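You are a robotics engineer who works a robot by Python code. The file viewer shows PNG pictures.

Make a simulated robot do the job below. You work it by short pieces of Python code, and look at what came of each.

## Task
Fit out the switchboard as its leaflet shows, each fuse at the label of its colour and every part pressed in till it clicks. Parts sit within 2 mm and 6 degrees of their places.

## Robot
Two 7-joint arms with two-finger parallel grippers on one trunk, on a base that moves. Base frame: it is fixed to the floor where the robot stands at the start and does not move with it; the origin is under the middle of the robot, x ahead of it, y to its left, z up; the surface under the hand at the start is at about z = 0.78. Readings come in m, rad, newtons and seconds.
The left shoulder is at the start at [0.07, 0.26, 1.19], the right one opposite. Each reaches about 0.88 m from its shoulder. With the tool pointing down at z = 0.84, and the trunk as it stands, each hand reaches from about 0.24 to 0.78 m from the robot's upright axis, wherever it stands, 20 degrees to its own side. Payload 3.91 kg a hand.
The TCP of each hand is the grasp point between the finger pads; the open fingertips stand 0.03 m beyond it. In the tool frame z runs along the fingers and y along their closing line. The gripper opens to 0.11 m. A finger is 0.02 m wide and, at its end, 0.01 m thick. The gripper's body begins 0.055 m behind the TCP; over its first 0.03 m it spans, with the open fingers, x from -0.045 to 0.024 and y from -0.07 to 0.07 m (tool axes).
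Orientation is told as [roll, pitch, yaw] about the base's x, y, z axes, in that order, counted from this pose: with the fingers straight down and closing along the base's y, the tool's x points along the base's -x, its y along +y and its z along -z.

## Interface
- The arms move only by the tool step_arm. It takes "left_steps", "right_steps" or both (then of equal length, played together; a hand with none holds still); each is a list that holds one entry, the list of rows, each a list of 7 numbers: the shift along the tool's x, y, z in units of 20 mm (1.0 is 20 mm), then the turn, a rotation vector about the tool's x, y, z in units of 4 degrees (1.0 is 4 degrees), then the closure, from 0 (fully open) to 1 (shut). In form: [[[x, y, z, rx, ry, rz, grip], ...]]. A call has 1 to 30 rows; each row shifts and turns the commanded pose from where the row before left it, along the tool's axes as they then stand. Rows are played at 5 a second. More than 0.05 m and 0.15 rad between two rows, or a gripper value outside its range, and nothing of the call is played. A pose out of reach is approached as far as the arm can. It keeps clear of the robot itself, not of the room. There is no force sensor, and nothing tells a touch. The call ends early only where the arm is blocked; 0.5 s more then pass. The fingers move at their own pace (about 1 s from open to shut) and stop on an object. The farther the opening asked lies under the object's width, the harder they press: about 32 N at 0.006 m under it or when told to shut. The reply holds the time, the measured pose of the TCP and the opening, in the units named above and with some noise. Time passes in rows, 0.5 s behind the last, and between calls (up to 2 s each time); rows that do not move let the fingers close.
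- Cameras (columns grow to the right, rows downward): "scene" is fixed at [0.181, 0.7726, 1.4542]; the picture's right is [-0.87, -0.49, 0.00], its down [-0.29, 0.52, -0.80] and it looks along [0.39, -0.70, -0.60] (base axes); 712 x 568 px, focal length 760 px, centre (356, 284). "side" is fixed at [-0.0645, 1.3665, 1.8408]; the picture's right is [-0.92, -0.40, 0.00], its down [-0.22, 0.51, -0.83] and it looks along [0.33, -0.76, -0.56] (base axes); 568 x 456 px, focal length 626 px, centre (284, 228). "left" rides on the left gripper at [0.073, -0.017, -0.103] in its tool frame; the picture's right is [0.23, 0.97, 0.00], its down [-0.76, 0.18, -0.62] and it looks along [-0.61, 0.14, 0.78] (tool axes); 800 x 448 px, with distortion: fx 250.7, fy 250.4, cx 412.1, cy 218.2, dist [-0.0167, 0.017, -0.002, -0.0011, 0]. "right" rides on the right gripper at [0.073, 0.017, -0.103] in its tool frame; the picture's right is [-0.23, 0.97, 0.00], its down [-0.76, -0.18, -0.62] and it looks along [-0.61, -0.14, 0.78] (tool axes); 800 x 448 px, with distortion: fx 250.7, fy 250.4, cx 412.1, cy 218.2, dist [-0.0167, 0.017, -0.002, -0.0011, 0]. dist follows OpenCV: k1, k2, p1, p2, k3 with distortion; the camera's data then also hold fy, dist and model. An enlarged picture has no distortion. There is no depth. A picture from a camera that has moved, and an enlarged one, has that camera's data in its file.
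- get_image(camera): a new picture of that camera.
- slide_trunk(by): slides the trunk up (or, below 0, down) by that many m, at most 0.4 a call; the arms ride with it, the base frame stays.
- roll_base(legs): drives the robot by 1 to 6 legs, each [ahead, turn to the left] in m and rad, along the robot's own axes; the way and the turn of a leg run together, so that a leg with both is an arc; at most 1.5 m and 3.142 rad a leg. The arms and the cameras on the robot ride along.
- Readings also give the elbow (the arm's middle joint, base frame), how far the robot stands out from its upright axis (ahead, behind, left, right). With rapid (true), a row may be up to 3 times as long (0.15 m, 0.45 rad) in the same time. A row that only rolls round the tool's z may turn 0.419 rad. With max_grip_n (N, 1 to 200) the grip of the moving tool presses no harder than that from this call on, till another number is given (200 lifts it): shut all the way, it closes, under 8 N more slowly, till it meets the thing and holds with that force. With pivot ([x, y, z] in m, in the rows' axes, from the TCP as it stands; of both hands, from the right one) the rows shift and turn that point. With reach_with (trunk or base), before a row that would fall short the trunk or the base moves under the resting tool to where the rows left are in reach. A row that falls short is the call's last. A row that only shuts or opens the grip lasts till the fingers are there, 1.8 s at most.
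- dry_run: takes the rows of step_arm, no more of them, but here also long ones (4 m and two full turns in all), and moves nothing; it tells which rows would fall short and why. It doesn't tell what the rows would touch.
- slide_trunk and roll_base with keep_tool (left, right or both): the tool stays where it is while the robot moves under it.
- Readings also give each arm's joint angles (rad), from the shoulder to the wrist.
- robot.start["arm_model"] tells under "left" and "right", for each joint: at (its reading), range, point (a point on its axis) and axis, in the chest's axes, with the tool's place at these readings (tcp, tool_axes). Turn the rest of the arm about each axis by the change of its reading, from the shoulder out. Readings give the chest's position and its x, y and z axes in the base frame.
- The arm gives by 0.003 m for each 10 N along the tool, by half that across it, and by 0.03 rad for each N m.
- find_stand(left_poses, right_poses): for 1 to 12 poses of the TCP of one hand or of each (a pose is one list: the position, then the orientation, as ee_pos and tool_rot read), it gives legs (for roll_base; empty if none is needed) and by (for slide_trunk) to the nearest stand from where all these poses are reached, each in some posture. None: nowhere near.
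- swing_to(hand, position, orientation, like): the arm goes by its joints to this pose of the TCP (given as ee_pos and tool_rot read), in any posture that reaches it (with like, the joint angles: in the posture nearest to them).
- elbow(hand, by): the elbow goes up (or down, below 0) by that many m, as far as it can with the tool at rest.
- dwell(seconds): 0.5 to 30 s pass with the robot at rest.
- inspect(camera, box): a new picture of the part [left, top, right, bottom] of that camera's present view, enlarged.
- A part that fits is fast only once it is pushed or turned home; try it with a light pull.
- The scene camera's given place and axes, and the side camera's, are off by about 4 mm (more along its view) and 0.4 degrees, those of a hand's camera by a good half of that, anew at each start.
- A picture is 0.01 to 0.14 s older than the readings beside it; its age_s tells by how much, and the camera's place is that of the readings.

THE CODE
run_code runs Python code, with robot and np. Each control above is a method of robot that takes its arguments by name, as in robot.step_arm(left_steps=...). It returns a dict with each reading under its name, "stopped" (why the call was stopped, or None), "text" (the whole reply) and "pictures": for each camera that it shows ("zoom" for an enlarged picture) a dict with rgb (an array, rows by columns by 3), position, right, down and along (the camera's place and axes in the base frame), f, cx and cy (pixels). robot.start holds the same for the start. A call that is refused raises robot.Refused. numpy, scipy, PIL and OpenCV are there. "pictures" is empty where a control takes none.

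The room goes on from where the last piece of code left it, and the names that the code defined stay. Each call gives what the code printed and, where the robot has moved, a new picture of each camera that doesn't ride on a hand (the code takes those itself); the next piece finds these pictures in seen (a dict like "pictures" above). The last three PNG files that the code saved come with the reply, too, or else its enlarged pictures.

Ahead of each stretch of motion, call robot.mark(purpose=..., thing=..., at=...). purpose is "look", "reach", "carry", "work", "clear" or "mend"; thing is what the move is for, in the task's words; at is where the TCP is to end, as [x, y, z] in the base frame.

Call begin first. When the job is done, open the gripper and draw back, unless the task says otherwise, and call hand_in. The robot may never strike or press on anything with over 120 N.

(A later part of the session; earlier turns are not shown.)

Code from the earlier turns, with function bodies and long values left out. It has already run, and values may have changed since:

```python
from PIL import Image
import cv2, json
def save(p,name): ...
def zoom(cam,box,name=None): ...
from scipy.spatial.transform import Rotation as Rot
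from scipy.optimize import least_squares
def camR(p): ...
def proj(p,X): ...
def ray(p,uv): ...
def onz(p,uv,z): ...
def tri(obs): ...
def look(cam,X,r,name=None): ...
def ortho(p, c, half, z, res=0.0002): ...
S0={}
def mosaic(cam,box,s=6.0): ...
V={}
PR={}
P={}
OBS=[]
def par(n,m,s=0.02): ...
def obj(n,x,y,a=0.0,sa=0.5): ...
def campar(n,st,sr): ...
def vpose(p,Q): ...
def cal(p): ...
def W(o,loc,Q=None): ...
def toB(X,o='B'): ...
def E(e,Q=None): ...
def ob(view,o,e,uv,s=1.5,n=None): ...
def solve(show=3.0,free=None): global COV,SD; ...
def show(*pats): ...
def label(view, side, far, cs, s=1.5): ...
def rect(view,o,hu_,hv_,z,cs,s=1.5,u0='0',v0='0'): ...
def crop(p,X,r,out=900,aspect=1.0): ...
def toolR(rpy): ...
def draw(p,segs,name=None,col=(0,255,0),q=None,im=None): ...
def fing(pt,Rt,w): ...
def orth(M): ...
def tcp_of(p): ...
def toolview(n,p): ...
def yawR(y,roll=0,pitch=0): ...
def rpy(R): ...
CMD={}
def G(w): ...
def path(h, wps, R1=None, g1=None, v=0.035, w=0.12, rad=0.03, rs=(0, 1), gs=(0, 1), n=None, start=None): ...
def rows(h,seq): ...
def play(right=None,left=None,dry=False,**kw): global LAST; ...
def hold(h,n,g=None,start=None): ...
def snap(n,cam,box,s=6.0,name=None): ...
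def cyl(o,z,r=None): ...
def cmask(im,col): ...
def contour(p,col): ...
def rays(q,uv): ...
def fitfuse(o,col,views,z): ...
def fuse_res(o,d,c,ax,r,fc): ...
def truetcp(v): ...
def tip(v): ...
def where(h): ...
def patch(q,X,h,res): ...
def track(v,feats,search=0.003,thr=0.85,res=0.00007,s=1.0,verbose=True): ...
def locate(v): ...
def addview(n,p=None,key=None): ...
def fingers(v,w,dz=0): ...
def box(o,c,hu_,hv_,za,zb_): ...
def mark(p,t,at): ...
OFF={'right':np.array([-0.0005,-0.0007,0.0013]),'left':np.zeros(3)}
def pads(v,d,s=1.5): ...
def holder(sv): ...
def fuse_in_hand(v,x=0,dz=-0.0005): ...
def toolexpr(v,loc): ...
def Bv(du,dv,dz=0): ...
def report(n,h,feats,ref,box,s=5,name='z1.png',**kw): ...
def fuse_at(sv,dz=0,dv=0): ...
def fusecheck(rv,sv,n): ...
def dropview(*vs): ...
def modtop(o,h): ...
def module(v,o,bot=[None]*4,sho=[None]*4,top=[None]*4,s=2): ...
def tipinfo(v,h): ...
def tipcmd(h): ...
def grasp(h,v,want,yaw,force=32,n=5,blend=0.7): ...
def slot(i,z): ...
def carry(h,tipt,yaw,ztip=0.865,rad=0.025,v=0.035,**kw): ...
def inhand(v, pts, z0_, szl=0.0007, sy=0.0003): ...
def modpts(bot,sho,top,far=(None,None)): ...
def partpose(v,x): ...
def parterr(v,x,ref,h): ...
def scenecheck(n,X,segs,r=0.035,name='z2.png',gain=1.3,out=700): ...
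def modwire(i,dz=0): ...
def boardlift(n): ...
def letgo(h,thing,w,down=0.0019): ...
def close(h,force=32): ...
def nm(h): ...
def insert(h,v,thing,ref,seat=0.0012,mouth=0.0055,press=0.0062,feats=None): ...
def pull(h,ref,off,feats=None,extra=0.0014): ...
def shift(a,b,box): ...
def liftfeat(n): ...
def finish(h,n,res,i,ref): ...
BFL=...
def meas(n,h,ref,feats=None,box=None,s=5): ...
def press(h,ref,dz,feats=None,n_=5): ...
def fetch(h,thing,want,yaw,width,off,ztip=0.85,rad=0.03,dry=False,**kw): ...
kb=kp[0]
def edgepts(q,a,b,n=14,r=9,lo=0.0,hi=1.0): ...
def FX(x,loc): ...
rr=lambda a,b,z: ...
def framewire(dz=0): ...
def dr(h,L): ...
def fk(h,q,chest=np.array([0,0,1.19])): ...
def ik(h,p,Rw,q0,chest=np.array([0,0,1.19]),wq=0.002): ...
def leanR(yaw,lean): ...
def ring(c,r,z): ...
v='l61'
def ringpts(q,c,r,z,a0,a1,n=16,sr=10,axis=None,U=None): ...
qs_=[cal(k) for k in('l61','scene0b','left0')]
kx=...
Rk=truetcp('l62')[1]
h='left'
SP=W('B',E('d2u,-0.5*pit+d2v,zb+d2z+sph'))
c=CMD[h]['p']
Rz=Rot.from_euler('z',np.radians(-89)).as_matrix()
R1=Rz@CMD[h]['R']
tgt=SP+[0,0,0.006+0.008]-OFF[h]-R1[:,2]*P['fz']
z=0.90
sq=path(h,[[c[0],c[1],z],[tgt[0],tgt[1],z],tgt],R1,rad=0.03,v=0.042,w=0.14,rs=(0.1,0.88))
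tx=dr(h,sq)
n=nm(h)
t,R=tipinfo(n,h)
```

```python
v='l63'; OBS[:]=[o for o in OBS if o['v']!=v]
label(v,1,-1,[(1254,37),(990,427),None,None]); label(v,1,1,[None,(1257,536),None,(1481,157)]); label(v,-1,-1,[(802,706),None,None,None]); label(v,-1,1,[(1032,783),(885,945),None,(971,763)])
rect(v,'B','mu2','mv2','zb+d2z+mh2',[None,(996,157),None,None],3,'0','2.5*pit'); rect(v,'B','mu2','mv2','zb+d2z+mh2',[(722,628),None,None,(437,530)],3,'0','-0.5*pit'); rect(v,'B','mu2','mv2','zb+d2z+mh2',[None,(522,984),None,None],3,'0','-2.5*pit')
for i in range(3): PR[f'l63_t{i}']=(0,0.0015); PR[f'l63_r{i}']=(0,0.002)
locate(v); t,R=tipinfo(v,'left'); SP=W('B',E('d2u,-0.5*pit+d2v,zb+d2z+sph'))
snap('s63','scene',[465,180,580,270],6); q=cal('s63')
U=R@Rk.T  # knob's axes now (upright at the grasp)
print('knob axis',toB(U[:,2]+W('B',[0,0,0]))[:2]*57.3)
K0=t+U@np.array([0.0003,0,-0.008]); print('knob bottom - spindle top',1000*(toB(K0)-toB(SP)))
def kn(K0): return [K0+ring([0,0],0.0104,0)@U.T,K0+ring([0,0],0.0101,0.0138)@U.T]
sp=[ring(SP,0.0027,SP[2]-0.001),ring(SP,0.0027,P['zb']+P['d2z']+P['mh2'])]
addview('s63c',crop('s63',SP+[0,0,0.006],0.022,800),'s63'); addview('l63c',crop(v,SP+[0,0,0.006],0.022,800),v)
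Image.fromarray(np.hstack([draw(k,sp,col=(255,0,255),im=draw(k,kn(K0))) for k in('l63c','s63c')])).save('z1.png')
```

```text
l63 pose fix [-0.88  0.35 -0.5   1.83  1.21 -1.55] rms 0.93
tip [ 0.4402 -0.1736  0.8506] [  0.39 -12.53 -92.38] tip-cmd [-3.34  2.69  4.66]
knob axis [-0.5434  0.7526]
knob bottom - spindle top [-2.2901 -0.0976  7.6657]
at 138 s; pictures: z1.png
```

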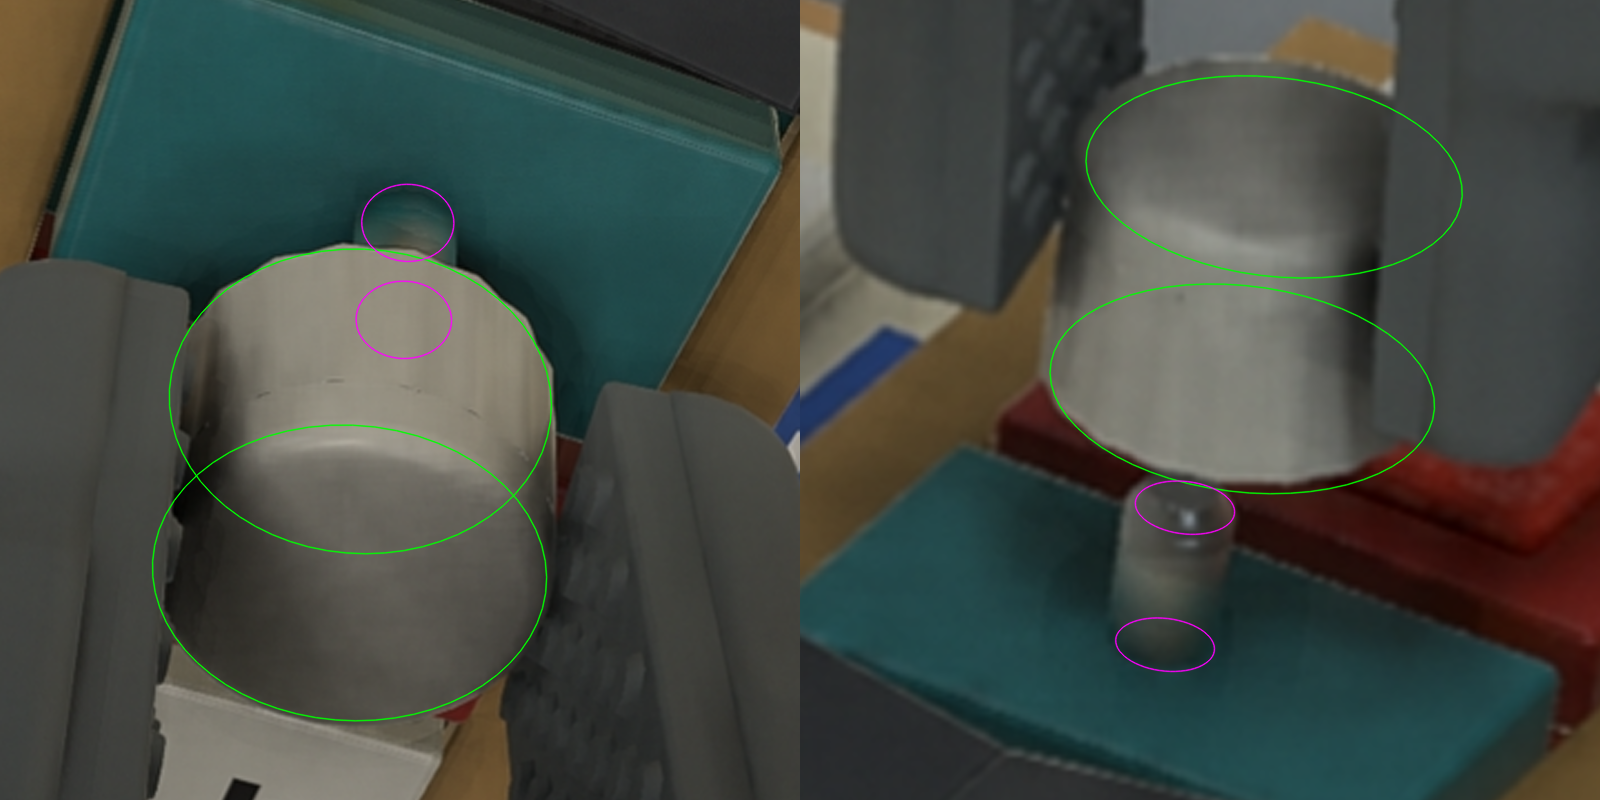

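```python
pr2=robot.get_image(camera='right')['pictures']['right']; pr2['cam']='right'; print('spindle in right cam',proj(cal(pr2),SP))
addview('s62c',crop('s62',kb,0.025,900),'s62'); addview('s63d',crop('s63',SP+[0,0,0.01],0.025,900),'s63')
Image.fromarray(np.hstack([np.clip(V[k]['rgb']*1.7,0,255).astype(np.uint8) for k in('s62c','s63d')])).save('z1.png'); save(pr2,'z2.png')
```

```text
spindle in right cam [[485.6354 259.5684]]
at 138 s; pictures: z1.png, z2.png
```

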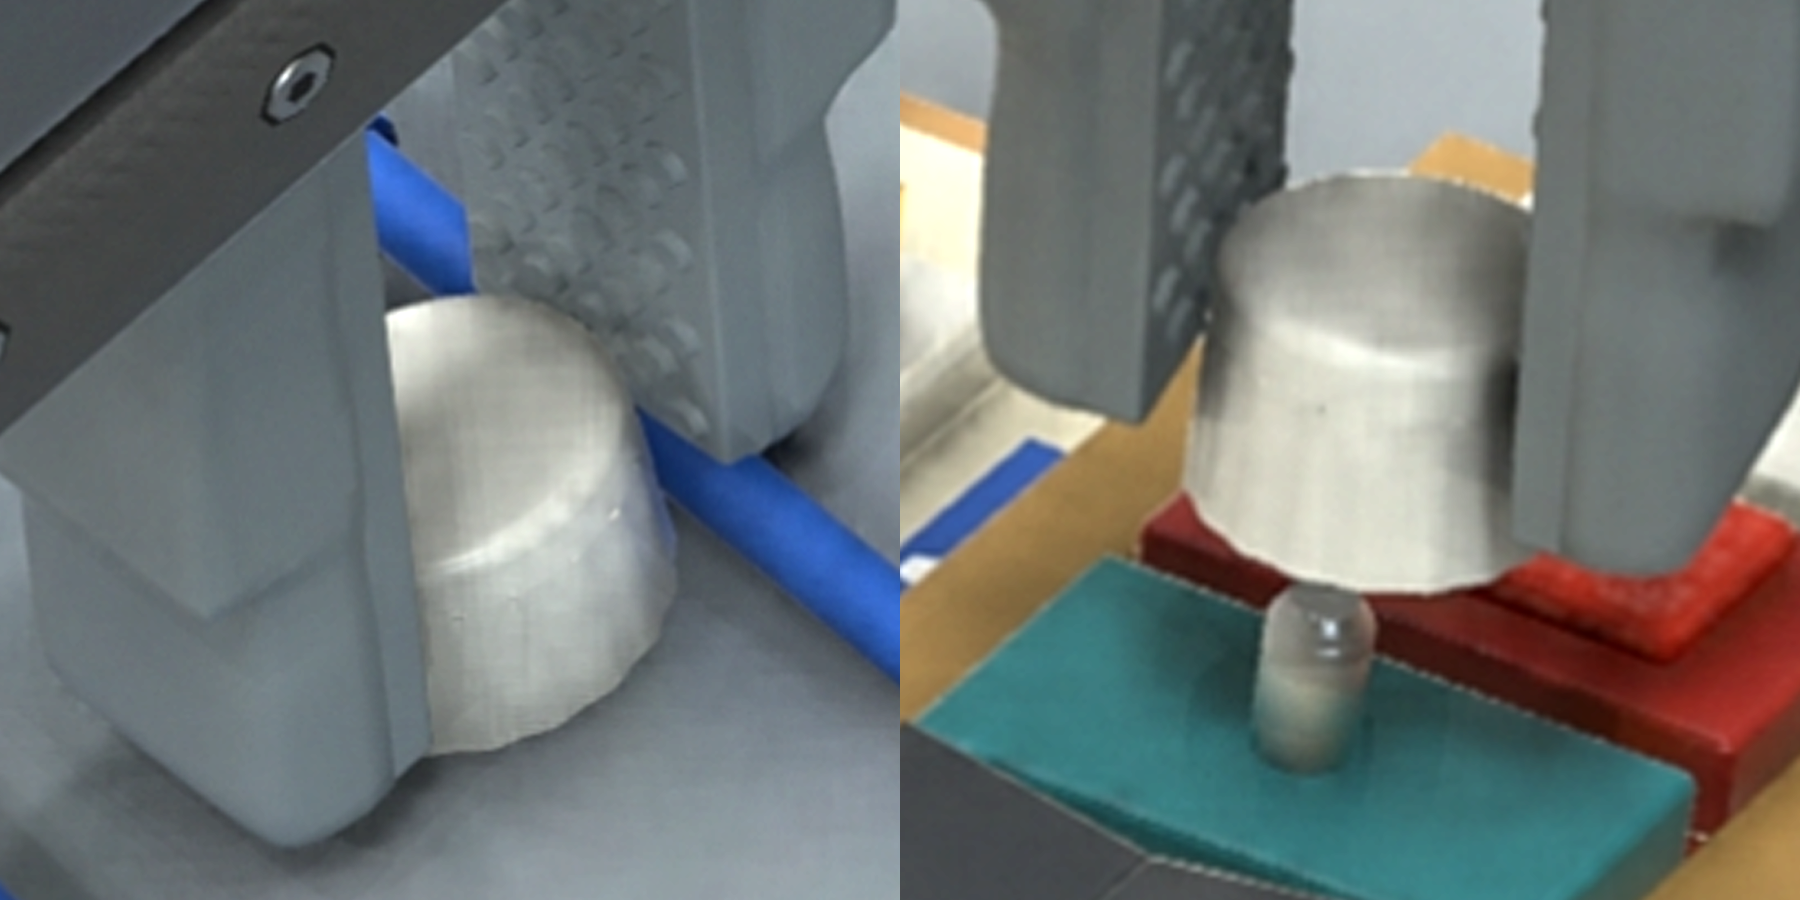

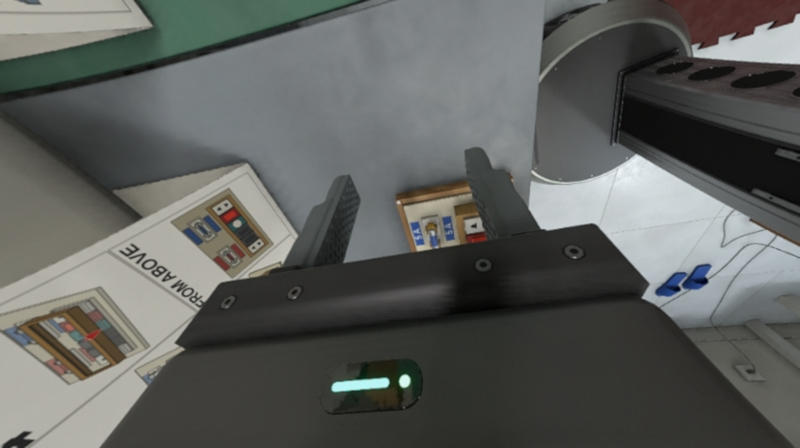

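```python
q=cal(S0['scene']|{'cam':'scene'}); uv=proj(q,SP)[0]; print(uv)
snap('s64','scene',[uv[0]-55,uv[1]-50,uv[0]+55,uv[1]+35],6)
c=crop('s64',SP+[0,0,0.008],0.03,800,1.3)
im=np.clip(c['rgb']*1.2,0,255).astype(np.uint8)
Image.fromarray(im).save('z1.png')
spr=[SP+ring([0,0],0.003,-0.001),SP+ring([0,0],0.003,-0.010),SP+ring([0,0],0.002,0)]
im=draw(c,spr,None,(255,0,0),im=im.copy()); im=draw(c,kn(K0)+fingers('l63',0.0202),'z2.png',im=im)
snap('l64','left',[310,20,620,240],5,'z3.png')
print(toB(K0),toB(SP))
```

```text
[515.8353 228.3223]
l64 tcp [ 0.441  -0.1674  0.8802] err [-2.58  2.74  4.97] rpy [  0.46 -12.64 -92.31]
[-0.0022 -0.0132  0.8426] [ 0.0001 -0.0131  0.835 ]
at 138 s; pictures: z1.png, z2.png, z3.png
```

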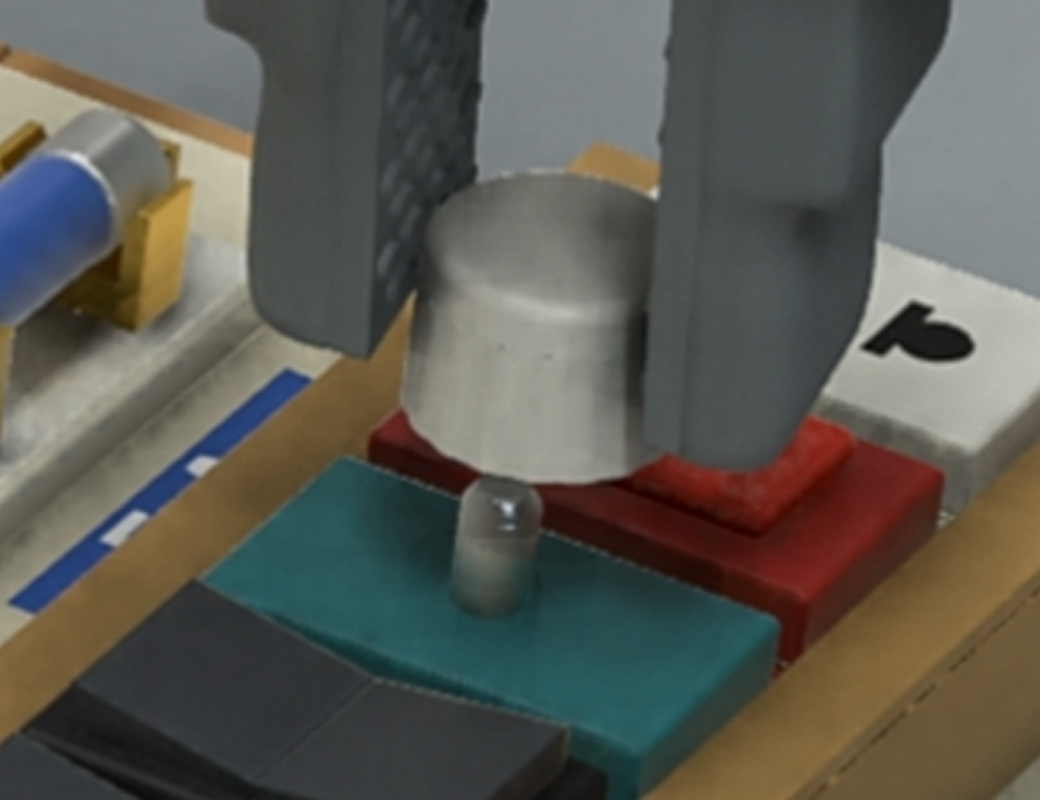

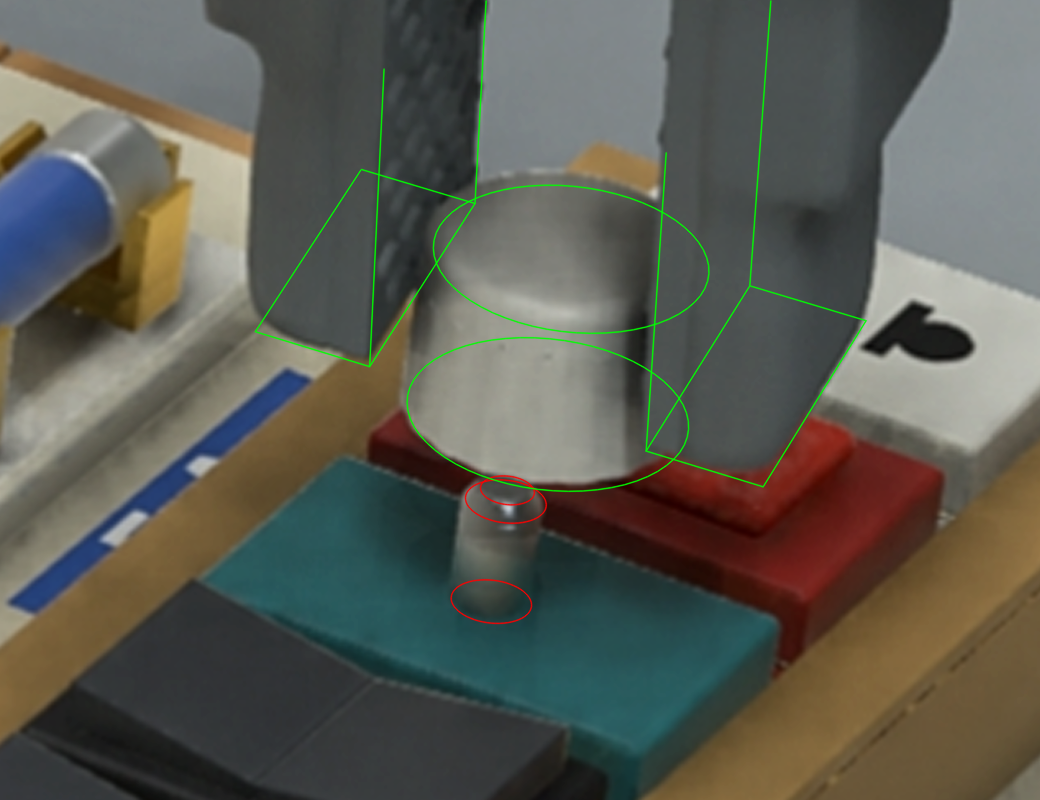

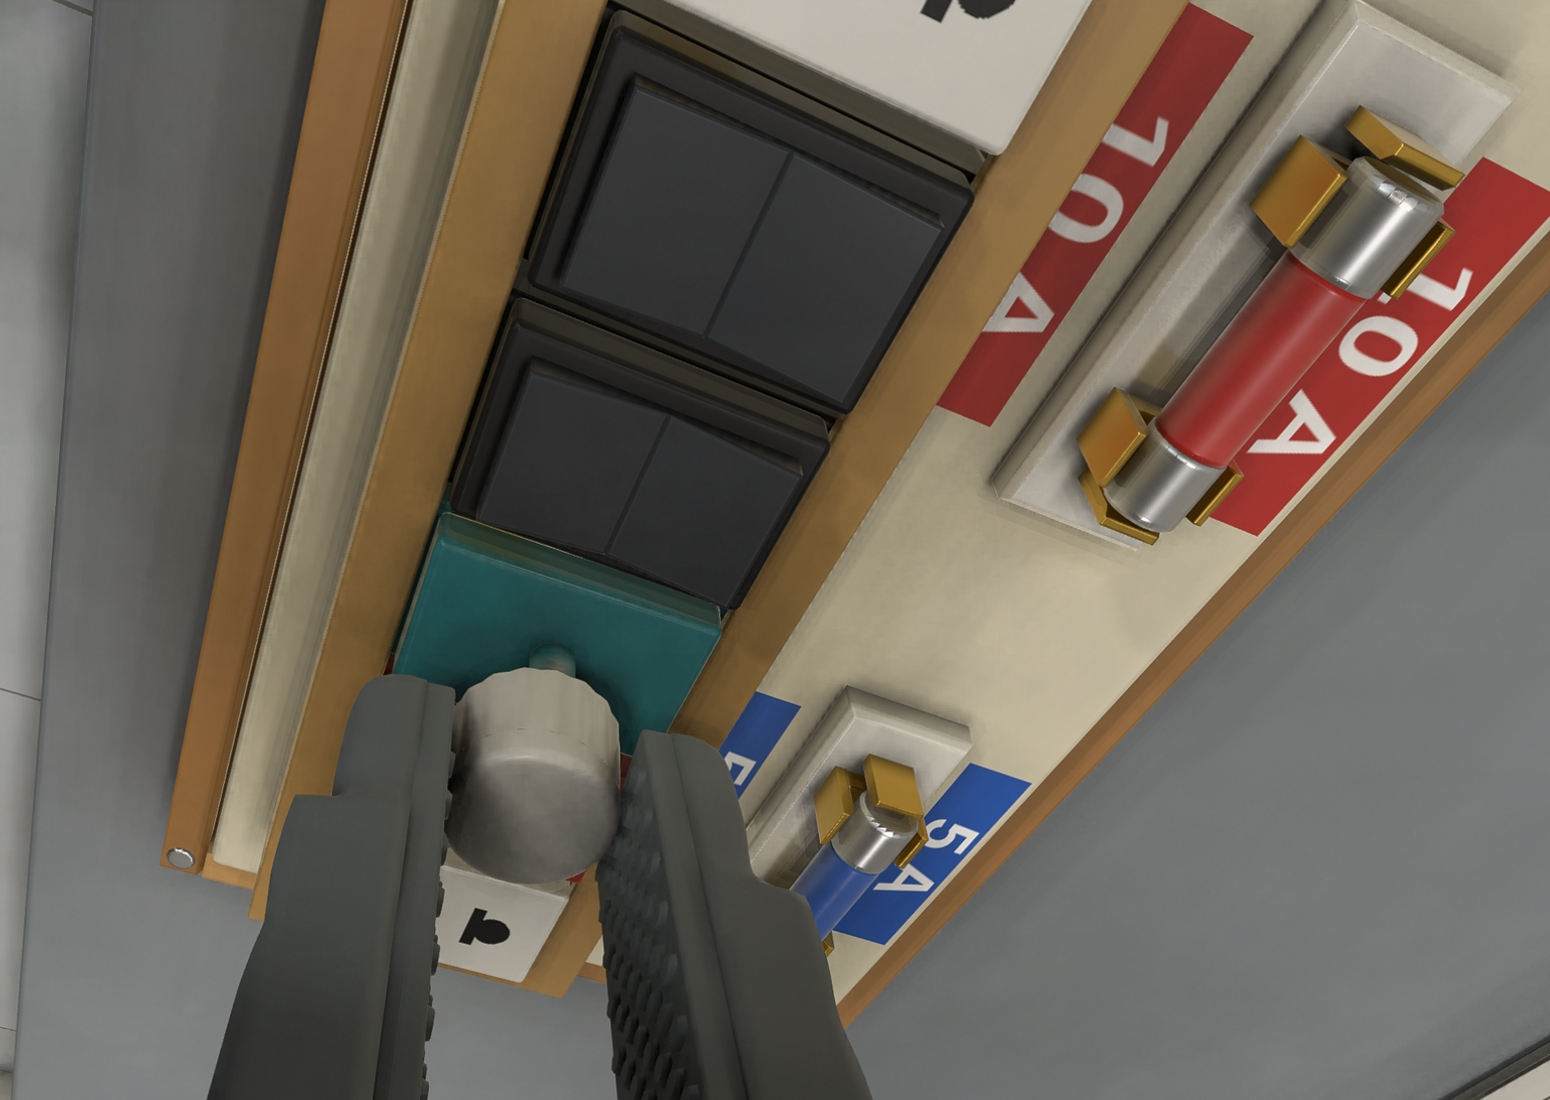

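```python
c=CMD['left']['p']; d=Bv(0.0020,-0.0007,-0.0068)
mark('carry','knob',c+d)
play(left=path('left',[c+d*[1,1,0.35],c+d],n=4))
snap('s65','scene',[uv[0]-55,uv[1]-50,uv[0]+55,uv[1]+35],6)
snap('l65','left',[310,20,620,240],5,'z3.png')
cc=crop('s65',SP+[0,0,0.008],0.03,800,1.3)
im=np.clip(cc['rgb']*1.2,0,255).astype(np.uint8)
Image.fromarray(im).save('z1.png')
K1=K0+d
im=draw(cc,spr,None,(255,0,0),im=im.copy()); im=draw(cc,kn(K1),'z2.png',im=im)
```

```text
t=138.8 left n=4 cmd=[ 0.4455 -0.1711  0.8684] [  0.3 -12.  -92.1] err(mm)=[-1.7  2.3  5.2] rot=[  0.5 -12.6 -92.2] w=0.0202 q=[1.637, -0.316, -1.895, 1.358, -1.025, 0.105, 1.672]
l65 tcp [ 0.443  -0.1671  0.8731] err [-2.46  4.04  4.68] rpy [  0.5  -12.63 -92.36]
at 139 s; pictures: scene, side, z3.png, z1.png, z2.png
```

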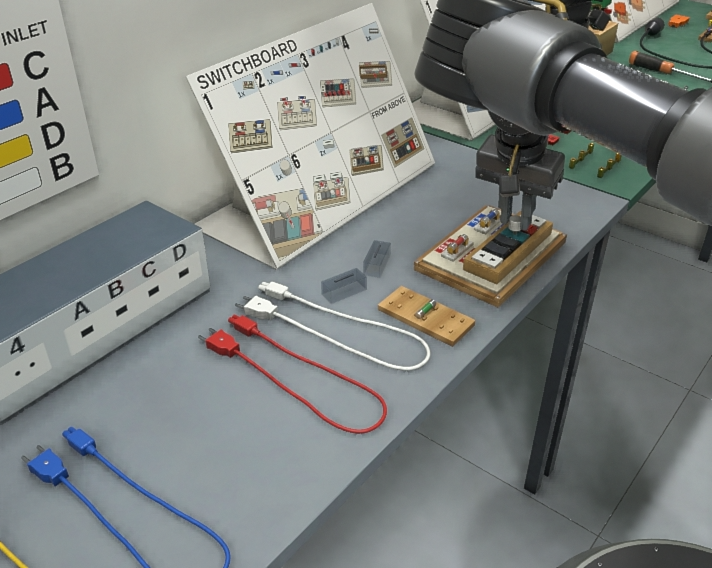

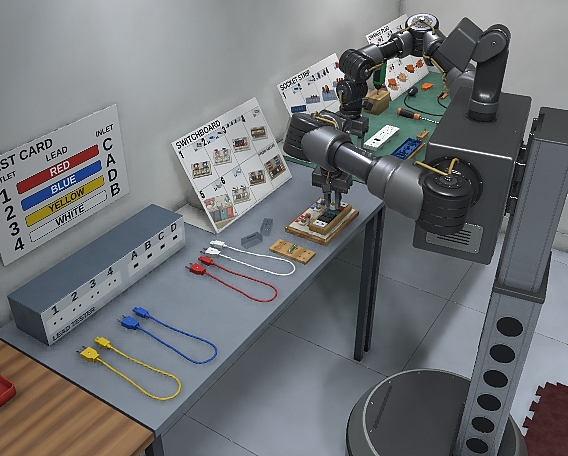

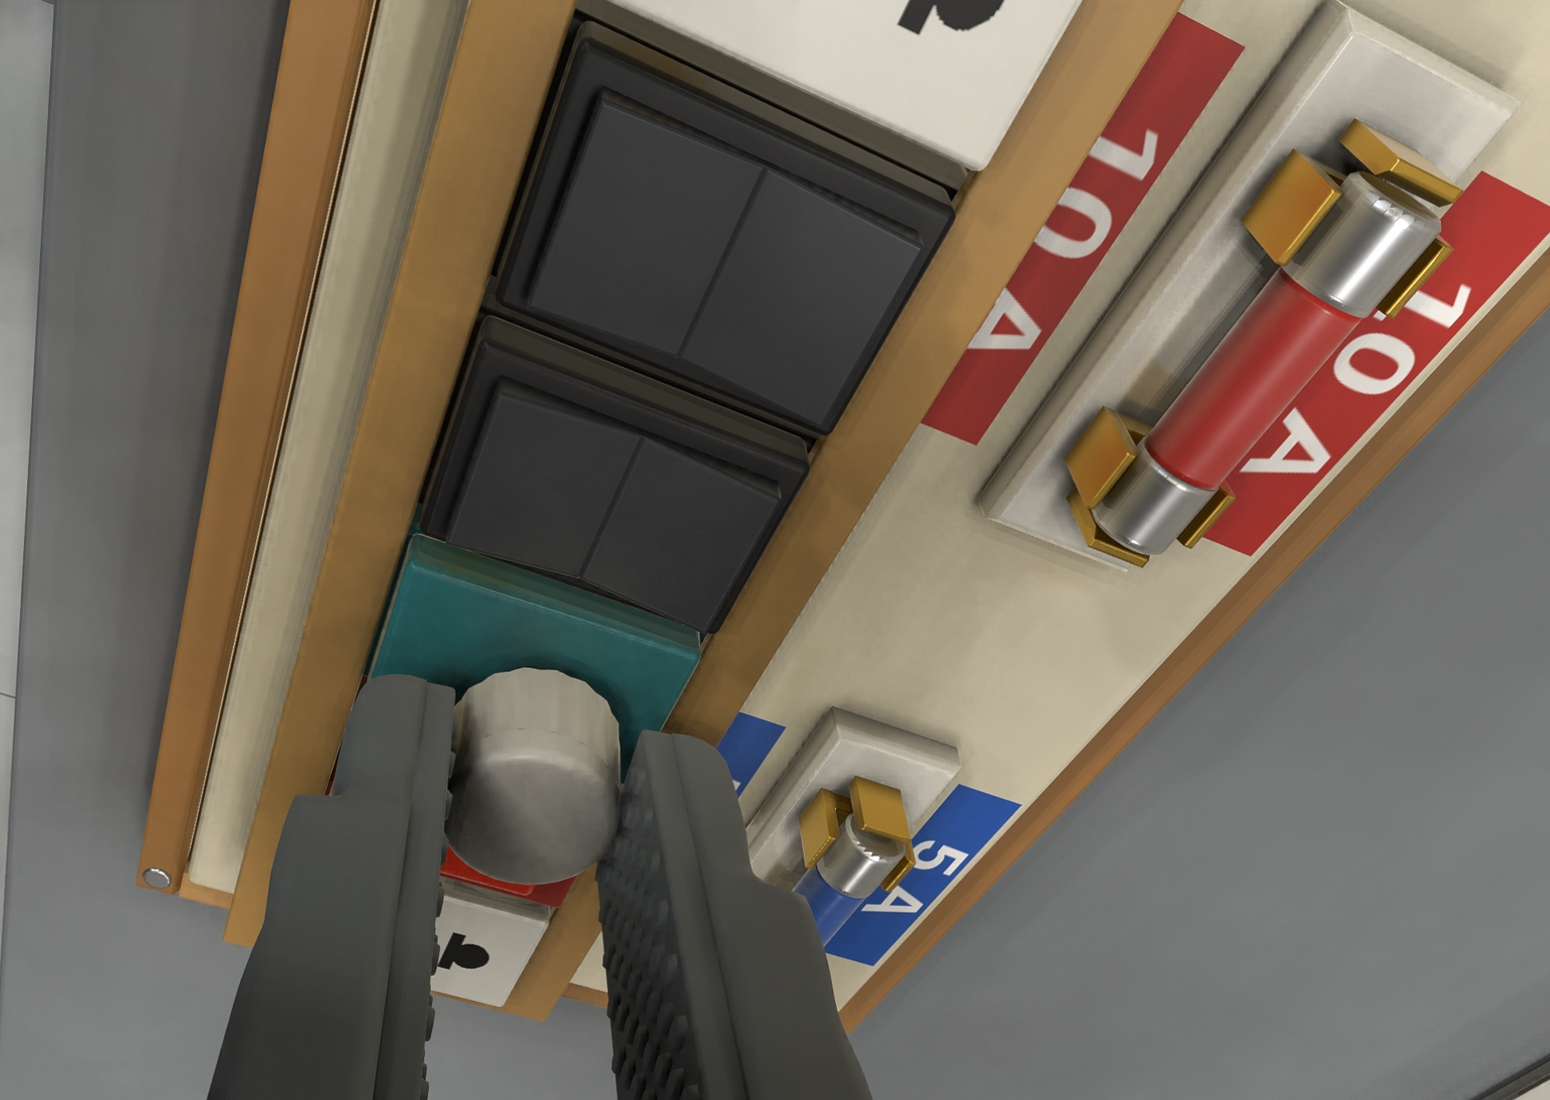

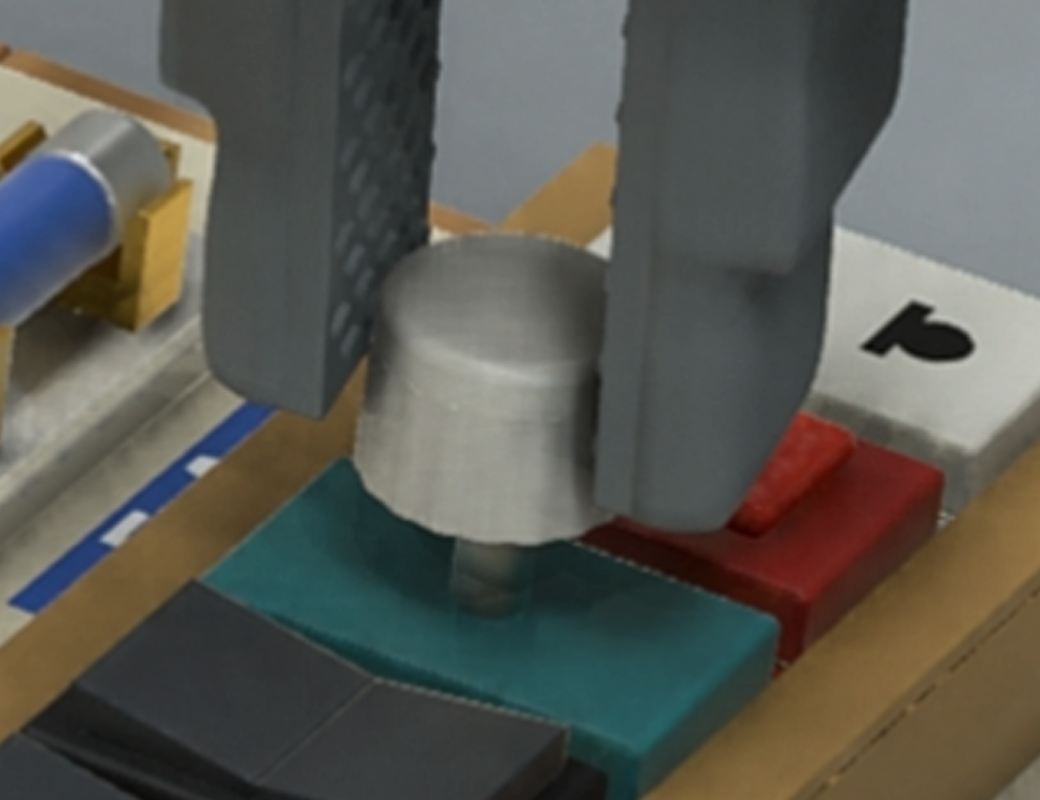

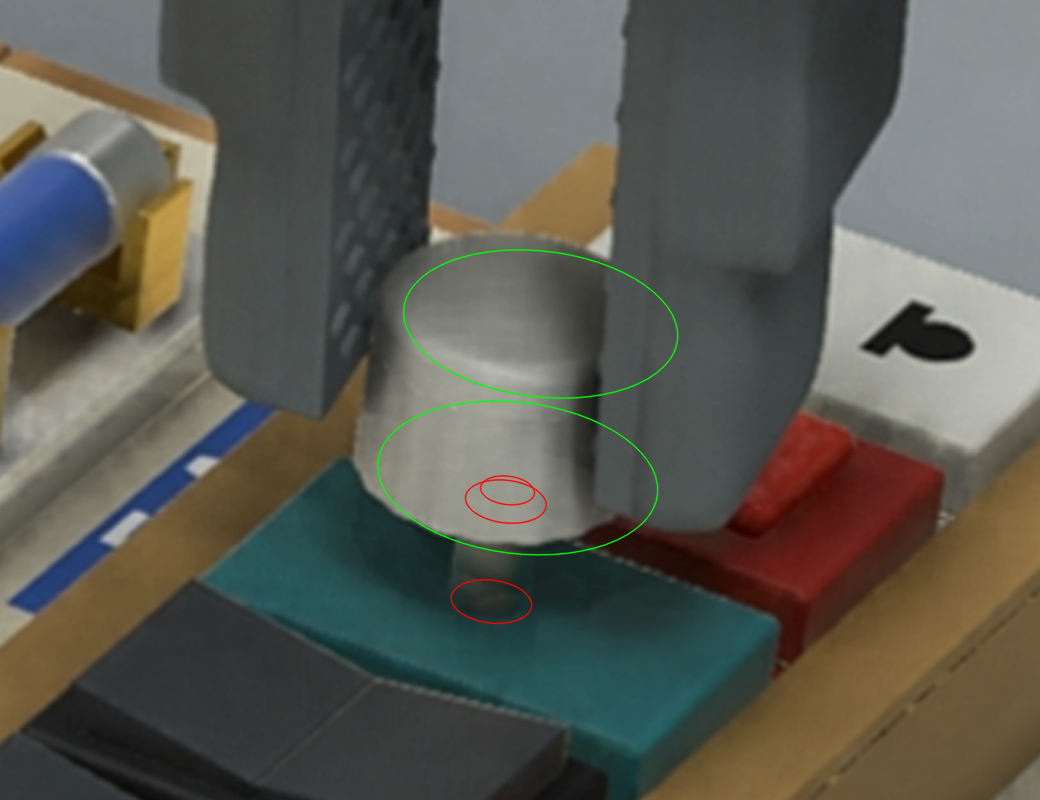

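```python
KF=[(o['o'],o['e'],'l63',0.003) for o in OBS if o['v']=='l63']
KF+=[('B',e,'l63',0.0045) for e in ['hu-lo,hv+0.008,zb','hu-lo,hv-0.008,zb','hu-lo,hv,zb','hu+lo,hv-0.008,zb','hu+lo,hv+0.008,zb','hu+lo,-hv,zb','hu+lo,-hv+0.006,zb','0,1.5*pit+0.008,zk-0.002','0,1.5*pit-0.008,zk-0.002','0,0.5*pit-0.008,zk-0.002']]
for v in ['l64','l65']:
    k=V[v]['key']; k0=V['l63']['key']
    for a in 'tr':
        for i in range(3): P[f'{k}_{a}{i}']=P[f'{k0}_{a}{i}']
    track(v,KF); locate(v); track(v,KF); locate(v); t,R=tipinfo(v,'left')
t63,R63=tip('l63')
for v in ['l63','l64','l65']:
    t,R=tip(v); print(v,(1000*(toB(t)-toB(t63))).round(2))
def smatch(a,b,X,r=0.009):
    ca=crop(a,SP+[0,0,0.008],0.03,800,1.3); cb=crop(b,SP+[0,0,0.008],0.03,800,1.3); u=proj(cal(ca),X)[0].astype(int); h=int(r/0.06*800)
    t=ca['rgb'][u[1]-h:u[1]+h,u[0]-h:u[0]+h]; m=cv2.matchTemplate(cb['rgb'],t,cv2.TM_CCOEFF_NORMED); i,j=np.unravel_index(m.argmax(),m.shape)
    return np.array([j+h-u[0],i+h-u[1]])*60/800,m.max()
print(smatch('s64','s65',K0+Bv(-0.010,0.004,0.014),0.007), smatch('s64','s65',K0+Bv(0.011,0.004,0.018),0.005))
q=cal(cc); 
for e_ in np.eye(3): print((proj(q,SP+Bv(*e_*0.001))-proj(q,SP))[0]*60/800)
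```

```text
l64 tracked 19 of 22 shift [-0. -0.  0.] sd [0.02 0.   0.  ]
l64 pose fix [-0.9   0.38 -0.59  0.76  0.44 -1.12] rms 0.2
l64 tracked 19 of 22 shift [ 0.02 -0.01  0.  ] sd [0.05 0.02 0.  ]
l64 pose fix [-0.9   0.38 -0.6   0.74  0.41 -1.14] rms 0.22
tip [ 0.4402 -0.1737  0.8505] [  0.44 -12.59 -92.37] tip-cmd [-5.19  3.69 11.36]
l65 tracked 16 of 22 shift [-1.55  0.89  0.  ] sd [0.24 0.3  0.  ]
l65 pose fix [ 0.1   0.07  0.56  0.97  0.37 -0.01] rms 0.32
l65 tracked 18 of 22 shift [ 0.03 -0.05  0.  ] sd [0.09 0.17 0.  ]
l65 pose fix [ 0.07  0.1   0.59  1.03  0.32 -0.16] rms 0.98
tip [ 0.4432 -0.1736  0.8446] [  0.48 -12.57 -92.36] tip-cmd [-2.21  3.72  5.46]
l63 [0. 0. 0.]
l64 [ 0.01 -0.   -0.1 ]
l65 [ 2.95  0.5  -6.  ]
(array([-3.675,  4.8  ]), np.float32(0.9898082)) (array([-3.525,  4.65 ]), np.float32(0.94419676))
[-0.8817 -0.3355]
[-0.4926  0.4255]
[ 0.1217 -0.8391]
at 139 s; pictures: none, as the robot has not moved
```

```python
c=CMD['left']['p']; d=Bv(-0.0008,-0.0009,-0.0045)
mark('work','knob',c+d-[0,0,0.007])
play(left=path('left',[c+d*[1,1,0.2],c+d],n=4))
def kmeas(i,ref='l65'):
    v=f'l{i}'; s=f's{i}'
    snap(s,'scene',[uv[0]-55,uv[1]-50,uv[0]+55,uv[1]+35],6); snap(v,'left',[310,20,620,240],5,'z3.png')
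    k=V[v]['key']; k0=V[ref]['key']
    for a in 'tr':
        for j in range(3): P[f'{k}_{a}{j}']=P[f'{k0}_{a}{j}']
    track(v,KF); locate(v); track(v,KF); locate(v); t,R=tipinfo(v,'left'); print('from l63',(1000*(toB(t)-toB(t63))).round(2))
    print('scene',smatch('s64',s,K0+Bv(-0.010,0.004,0.014),0.007), smatch('s64',s,K0+Bv(0.011,0.004,0.018),0.005))
    cc=crop(s,SP+[0,0,0.008],0.03,800,1.3); Image.fromarray(np.clip(cc['rgb']*1.2,0,255).astype(np.uint8)).save('z1.png')
kmeas(66)
```

```text
t=140.2 left n=4 cmd=[ 0.4446 -0.1719  0.8639] [  0.3 -12.  -92.1] err(mm)=[-2.2  2.5  4.1] rot=[  0.5 -12.6 -92.2] w=0.0202 q=[1.634, -0.323, -1.911, 1.356, -1.009, 0.105, 1.677]
l66 tcp [ 0.4416 -0.1692  0.8691] err [-2.95  2.64  5.14] rpy [  0.51 -12.61 -92.32]
l66 tracked 16 of 22 shift [ 0.13 -2.    0.  ] sd [0.29 0.34 0.  ]
l66 pose fix [ 0.53  1.38 -0.51  0.63  0.88 -0.01] rms 0.58
l66 tracked 16 of 22 shift [ 0.02 -0.01  0.  ] sd [0.13 0.06 0.  ]
l66 pose fix [ 0.53  1.37 -0.49  0.78  0.92  0.01] rms 0.57
tip [ 0.4422 -0.1745  0.8395] [  0.45 -12.57 -92.31] tip-cmd [-2.26  3.59  4.85]
from l63 [  2.12  -0.54 -11.11]
scene (array([-3.15 ,  8.925]), np.float32(0.9890043)) (array([-3.,  9.]), np.float32(0.91888684))
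at 140 s; pictures: scene, side, z3.png, z1.png
```

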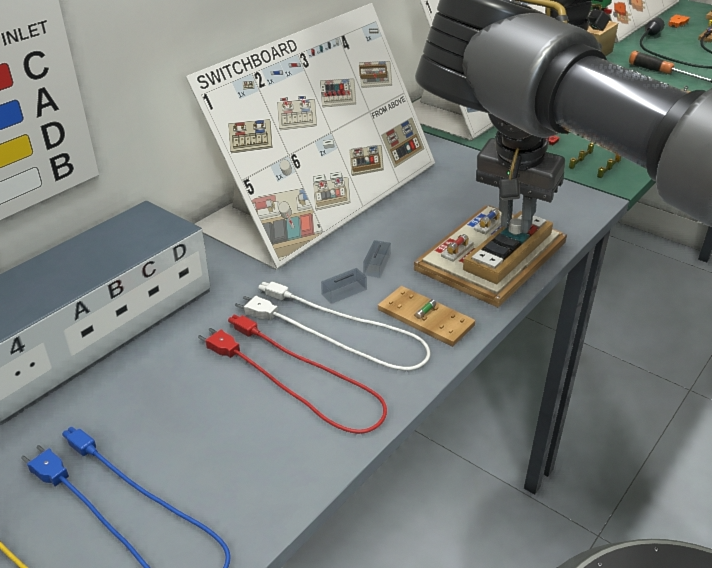

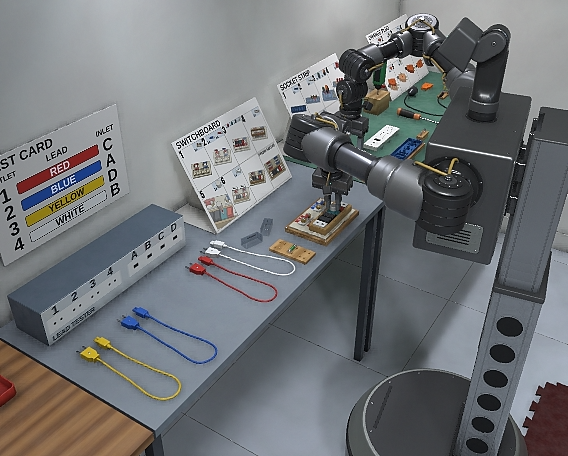

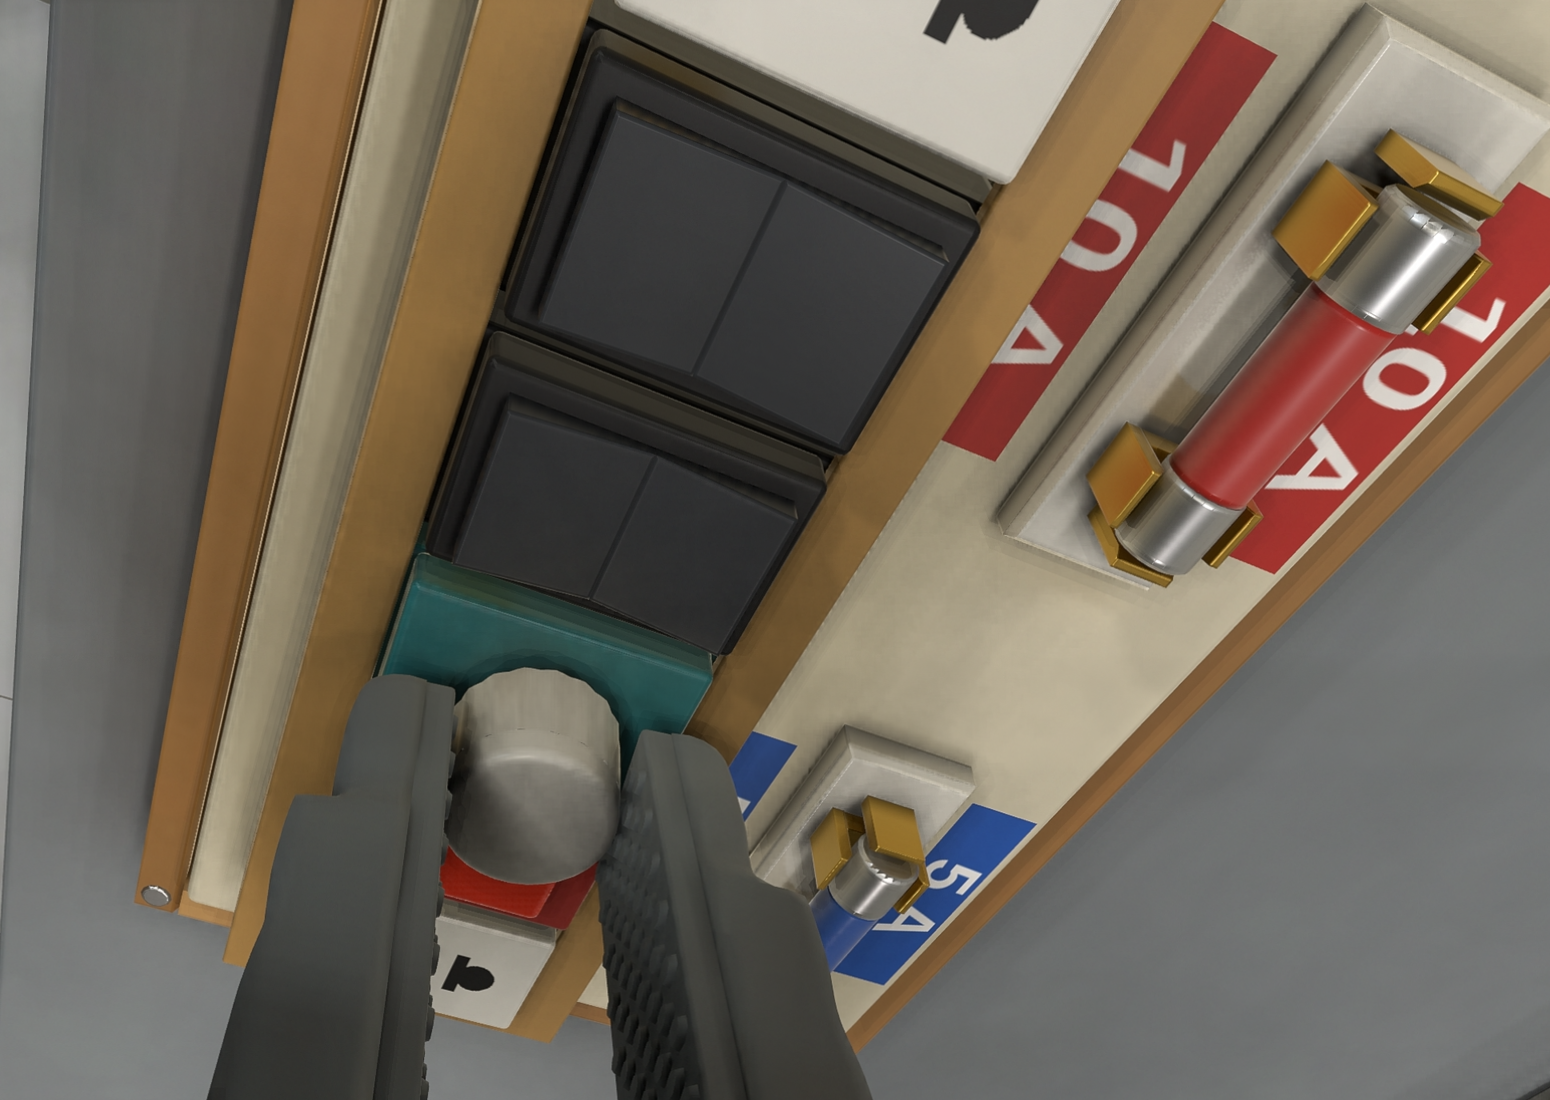

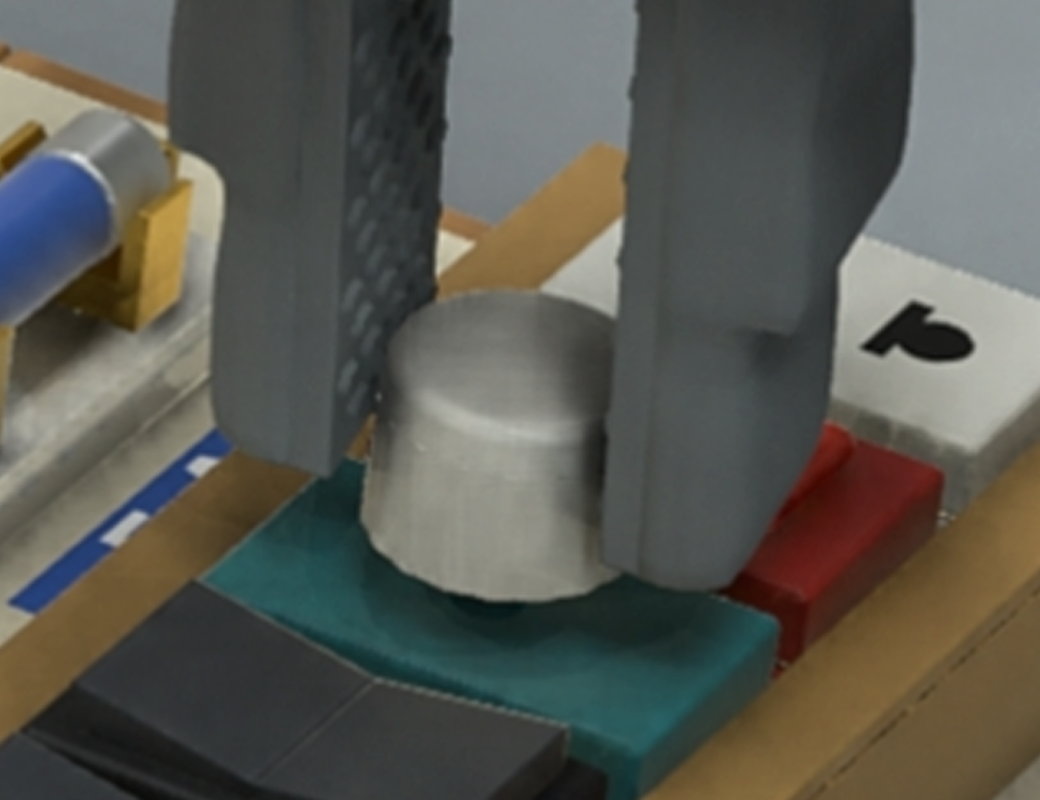

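```python
c=CMD['left']['p']; d=Bv(0,0,-0.0115)
mark('work','knob',c+d)
play(left=path('left',[c+d],n=6))
kmeas(67,'l66')
```

```text
t=141.4 left n=6 cmd=[ 0.4446 -0.1719  0.8524] [  0.3 -12.  -92.1] err(mm)=[-1.5  3.3  8. ] rot=[  0.5 -12.7 -92.3] w=0.0202 q=[1.618, -0.326, -1.922, 1.342, -1.002, 0.098, 1.667]
l67 tcp [ 0.4411 -0.167   0.8615] err [-3.47  4.85  9.12] rpy [  0.46 -12.61 -92.34]
l67 tracked 7 of 22 shift [-1.    2.77  0.  ] sd [0.15 0.07 0.  ]
l67 pose fix [ 1.07 -1.08  0.28  0.13  0.18  0.16] rms 0.5
l67 tracked 15 of 22 shift [-0.02 -0.01  0.  ] sd [0.08 0.09 0.  ]
l67 pose fix [ 1.14 -1.14  0.28  0.32  0.73  0.74] rms 0.52
tip [ 0.4423 -0.1748  0.8327] [  0.41 -12.59 -92.29] tip-cmd [-2.17  3.27  9.59]
from l63 [  2.26  -0.83 -17.87]
scene (array([-3.825, 14.625]), np.float32(0.95217526)) (array([-3.525, 14.7  ]), np.float32(0.8446109))
at 141 s; pictures: scene, side, z3.png, z1.png
```

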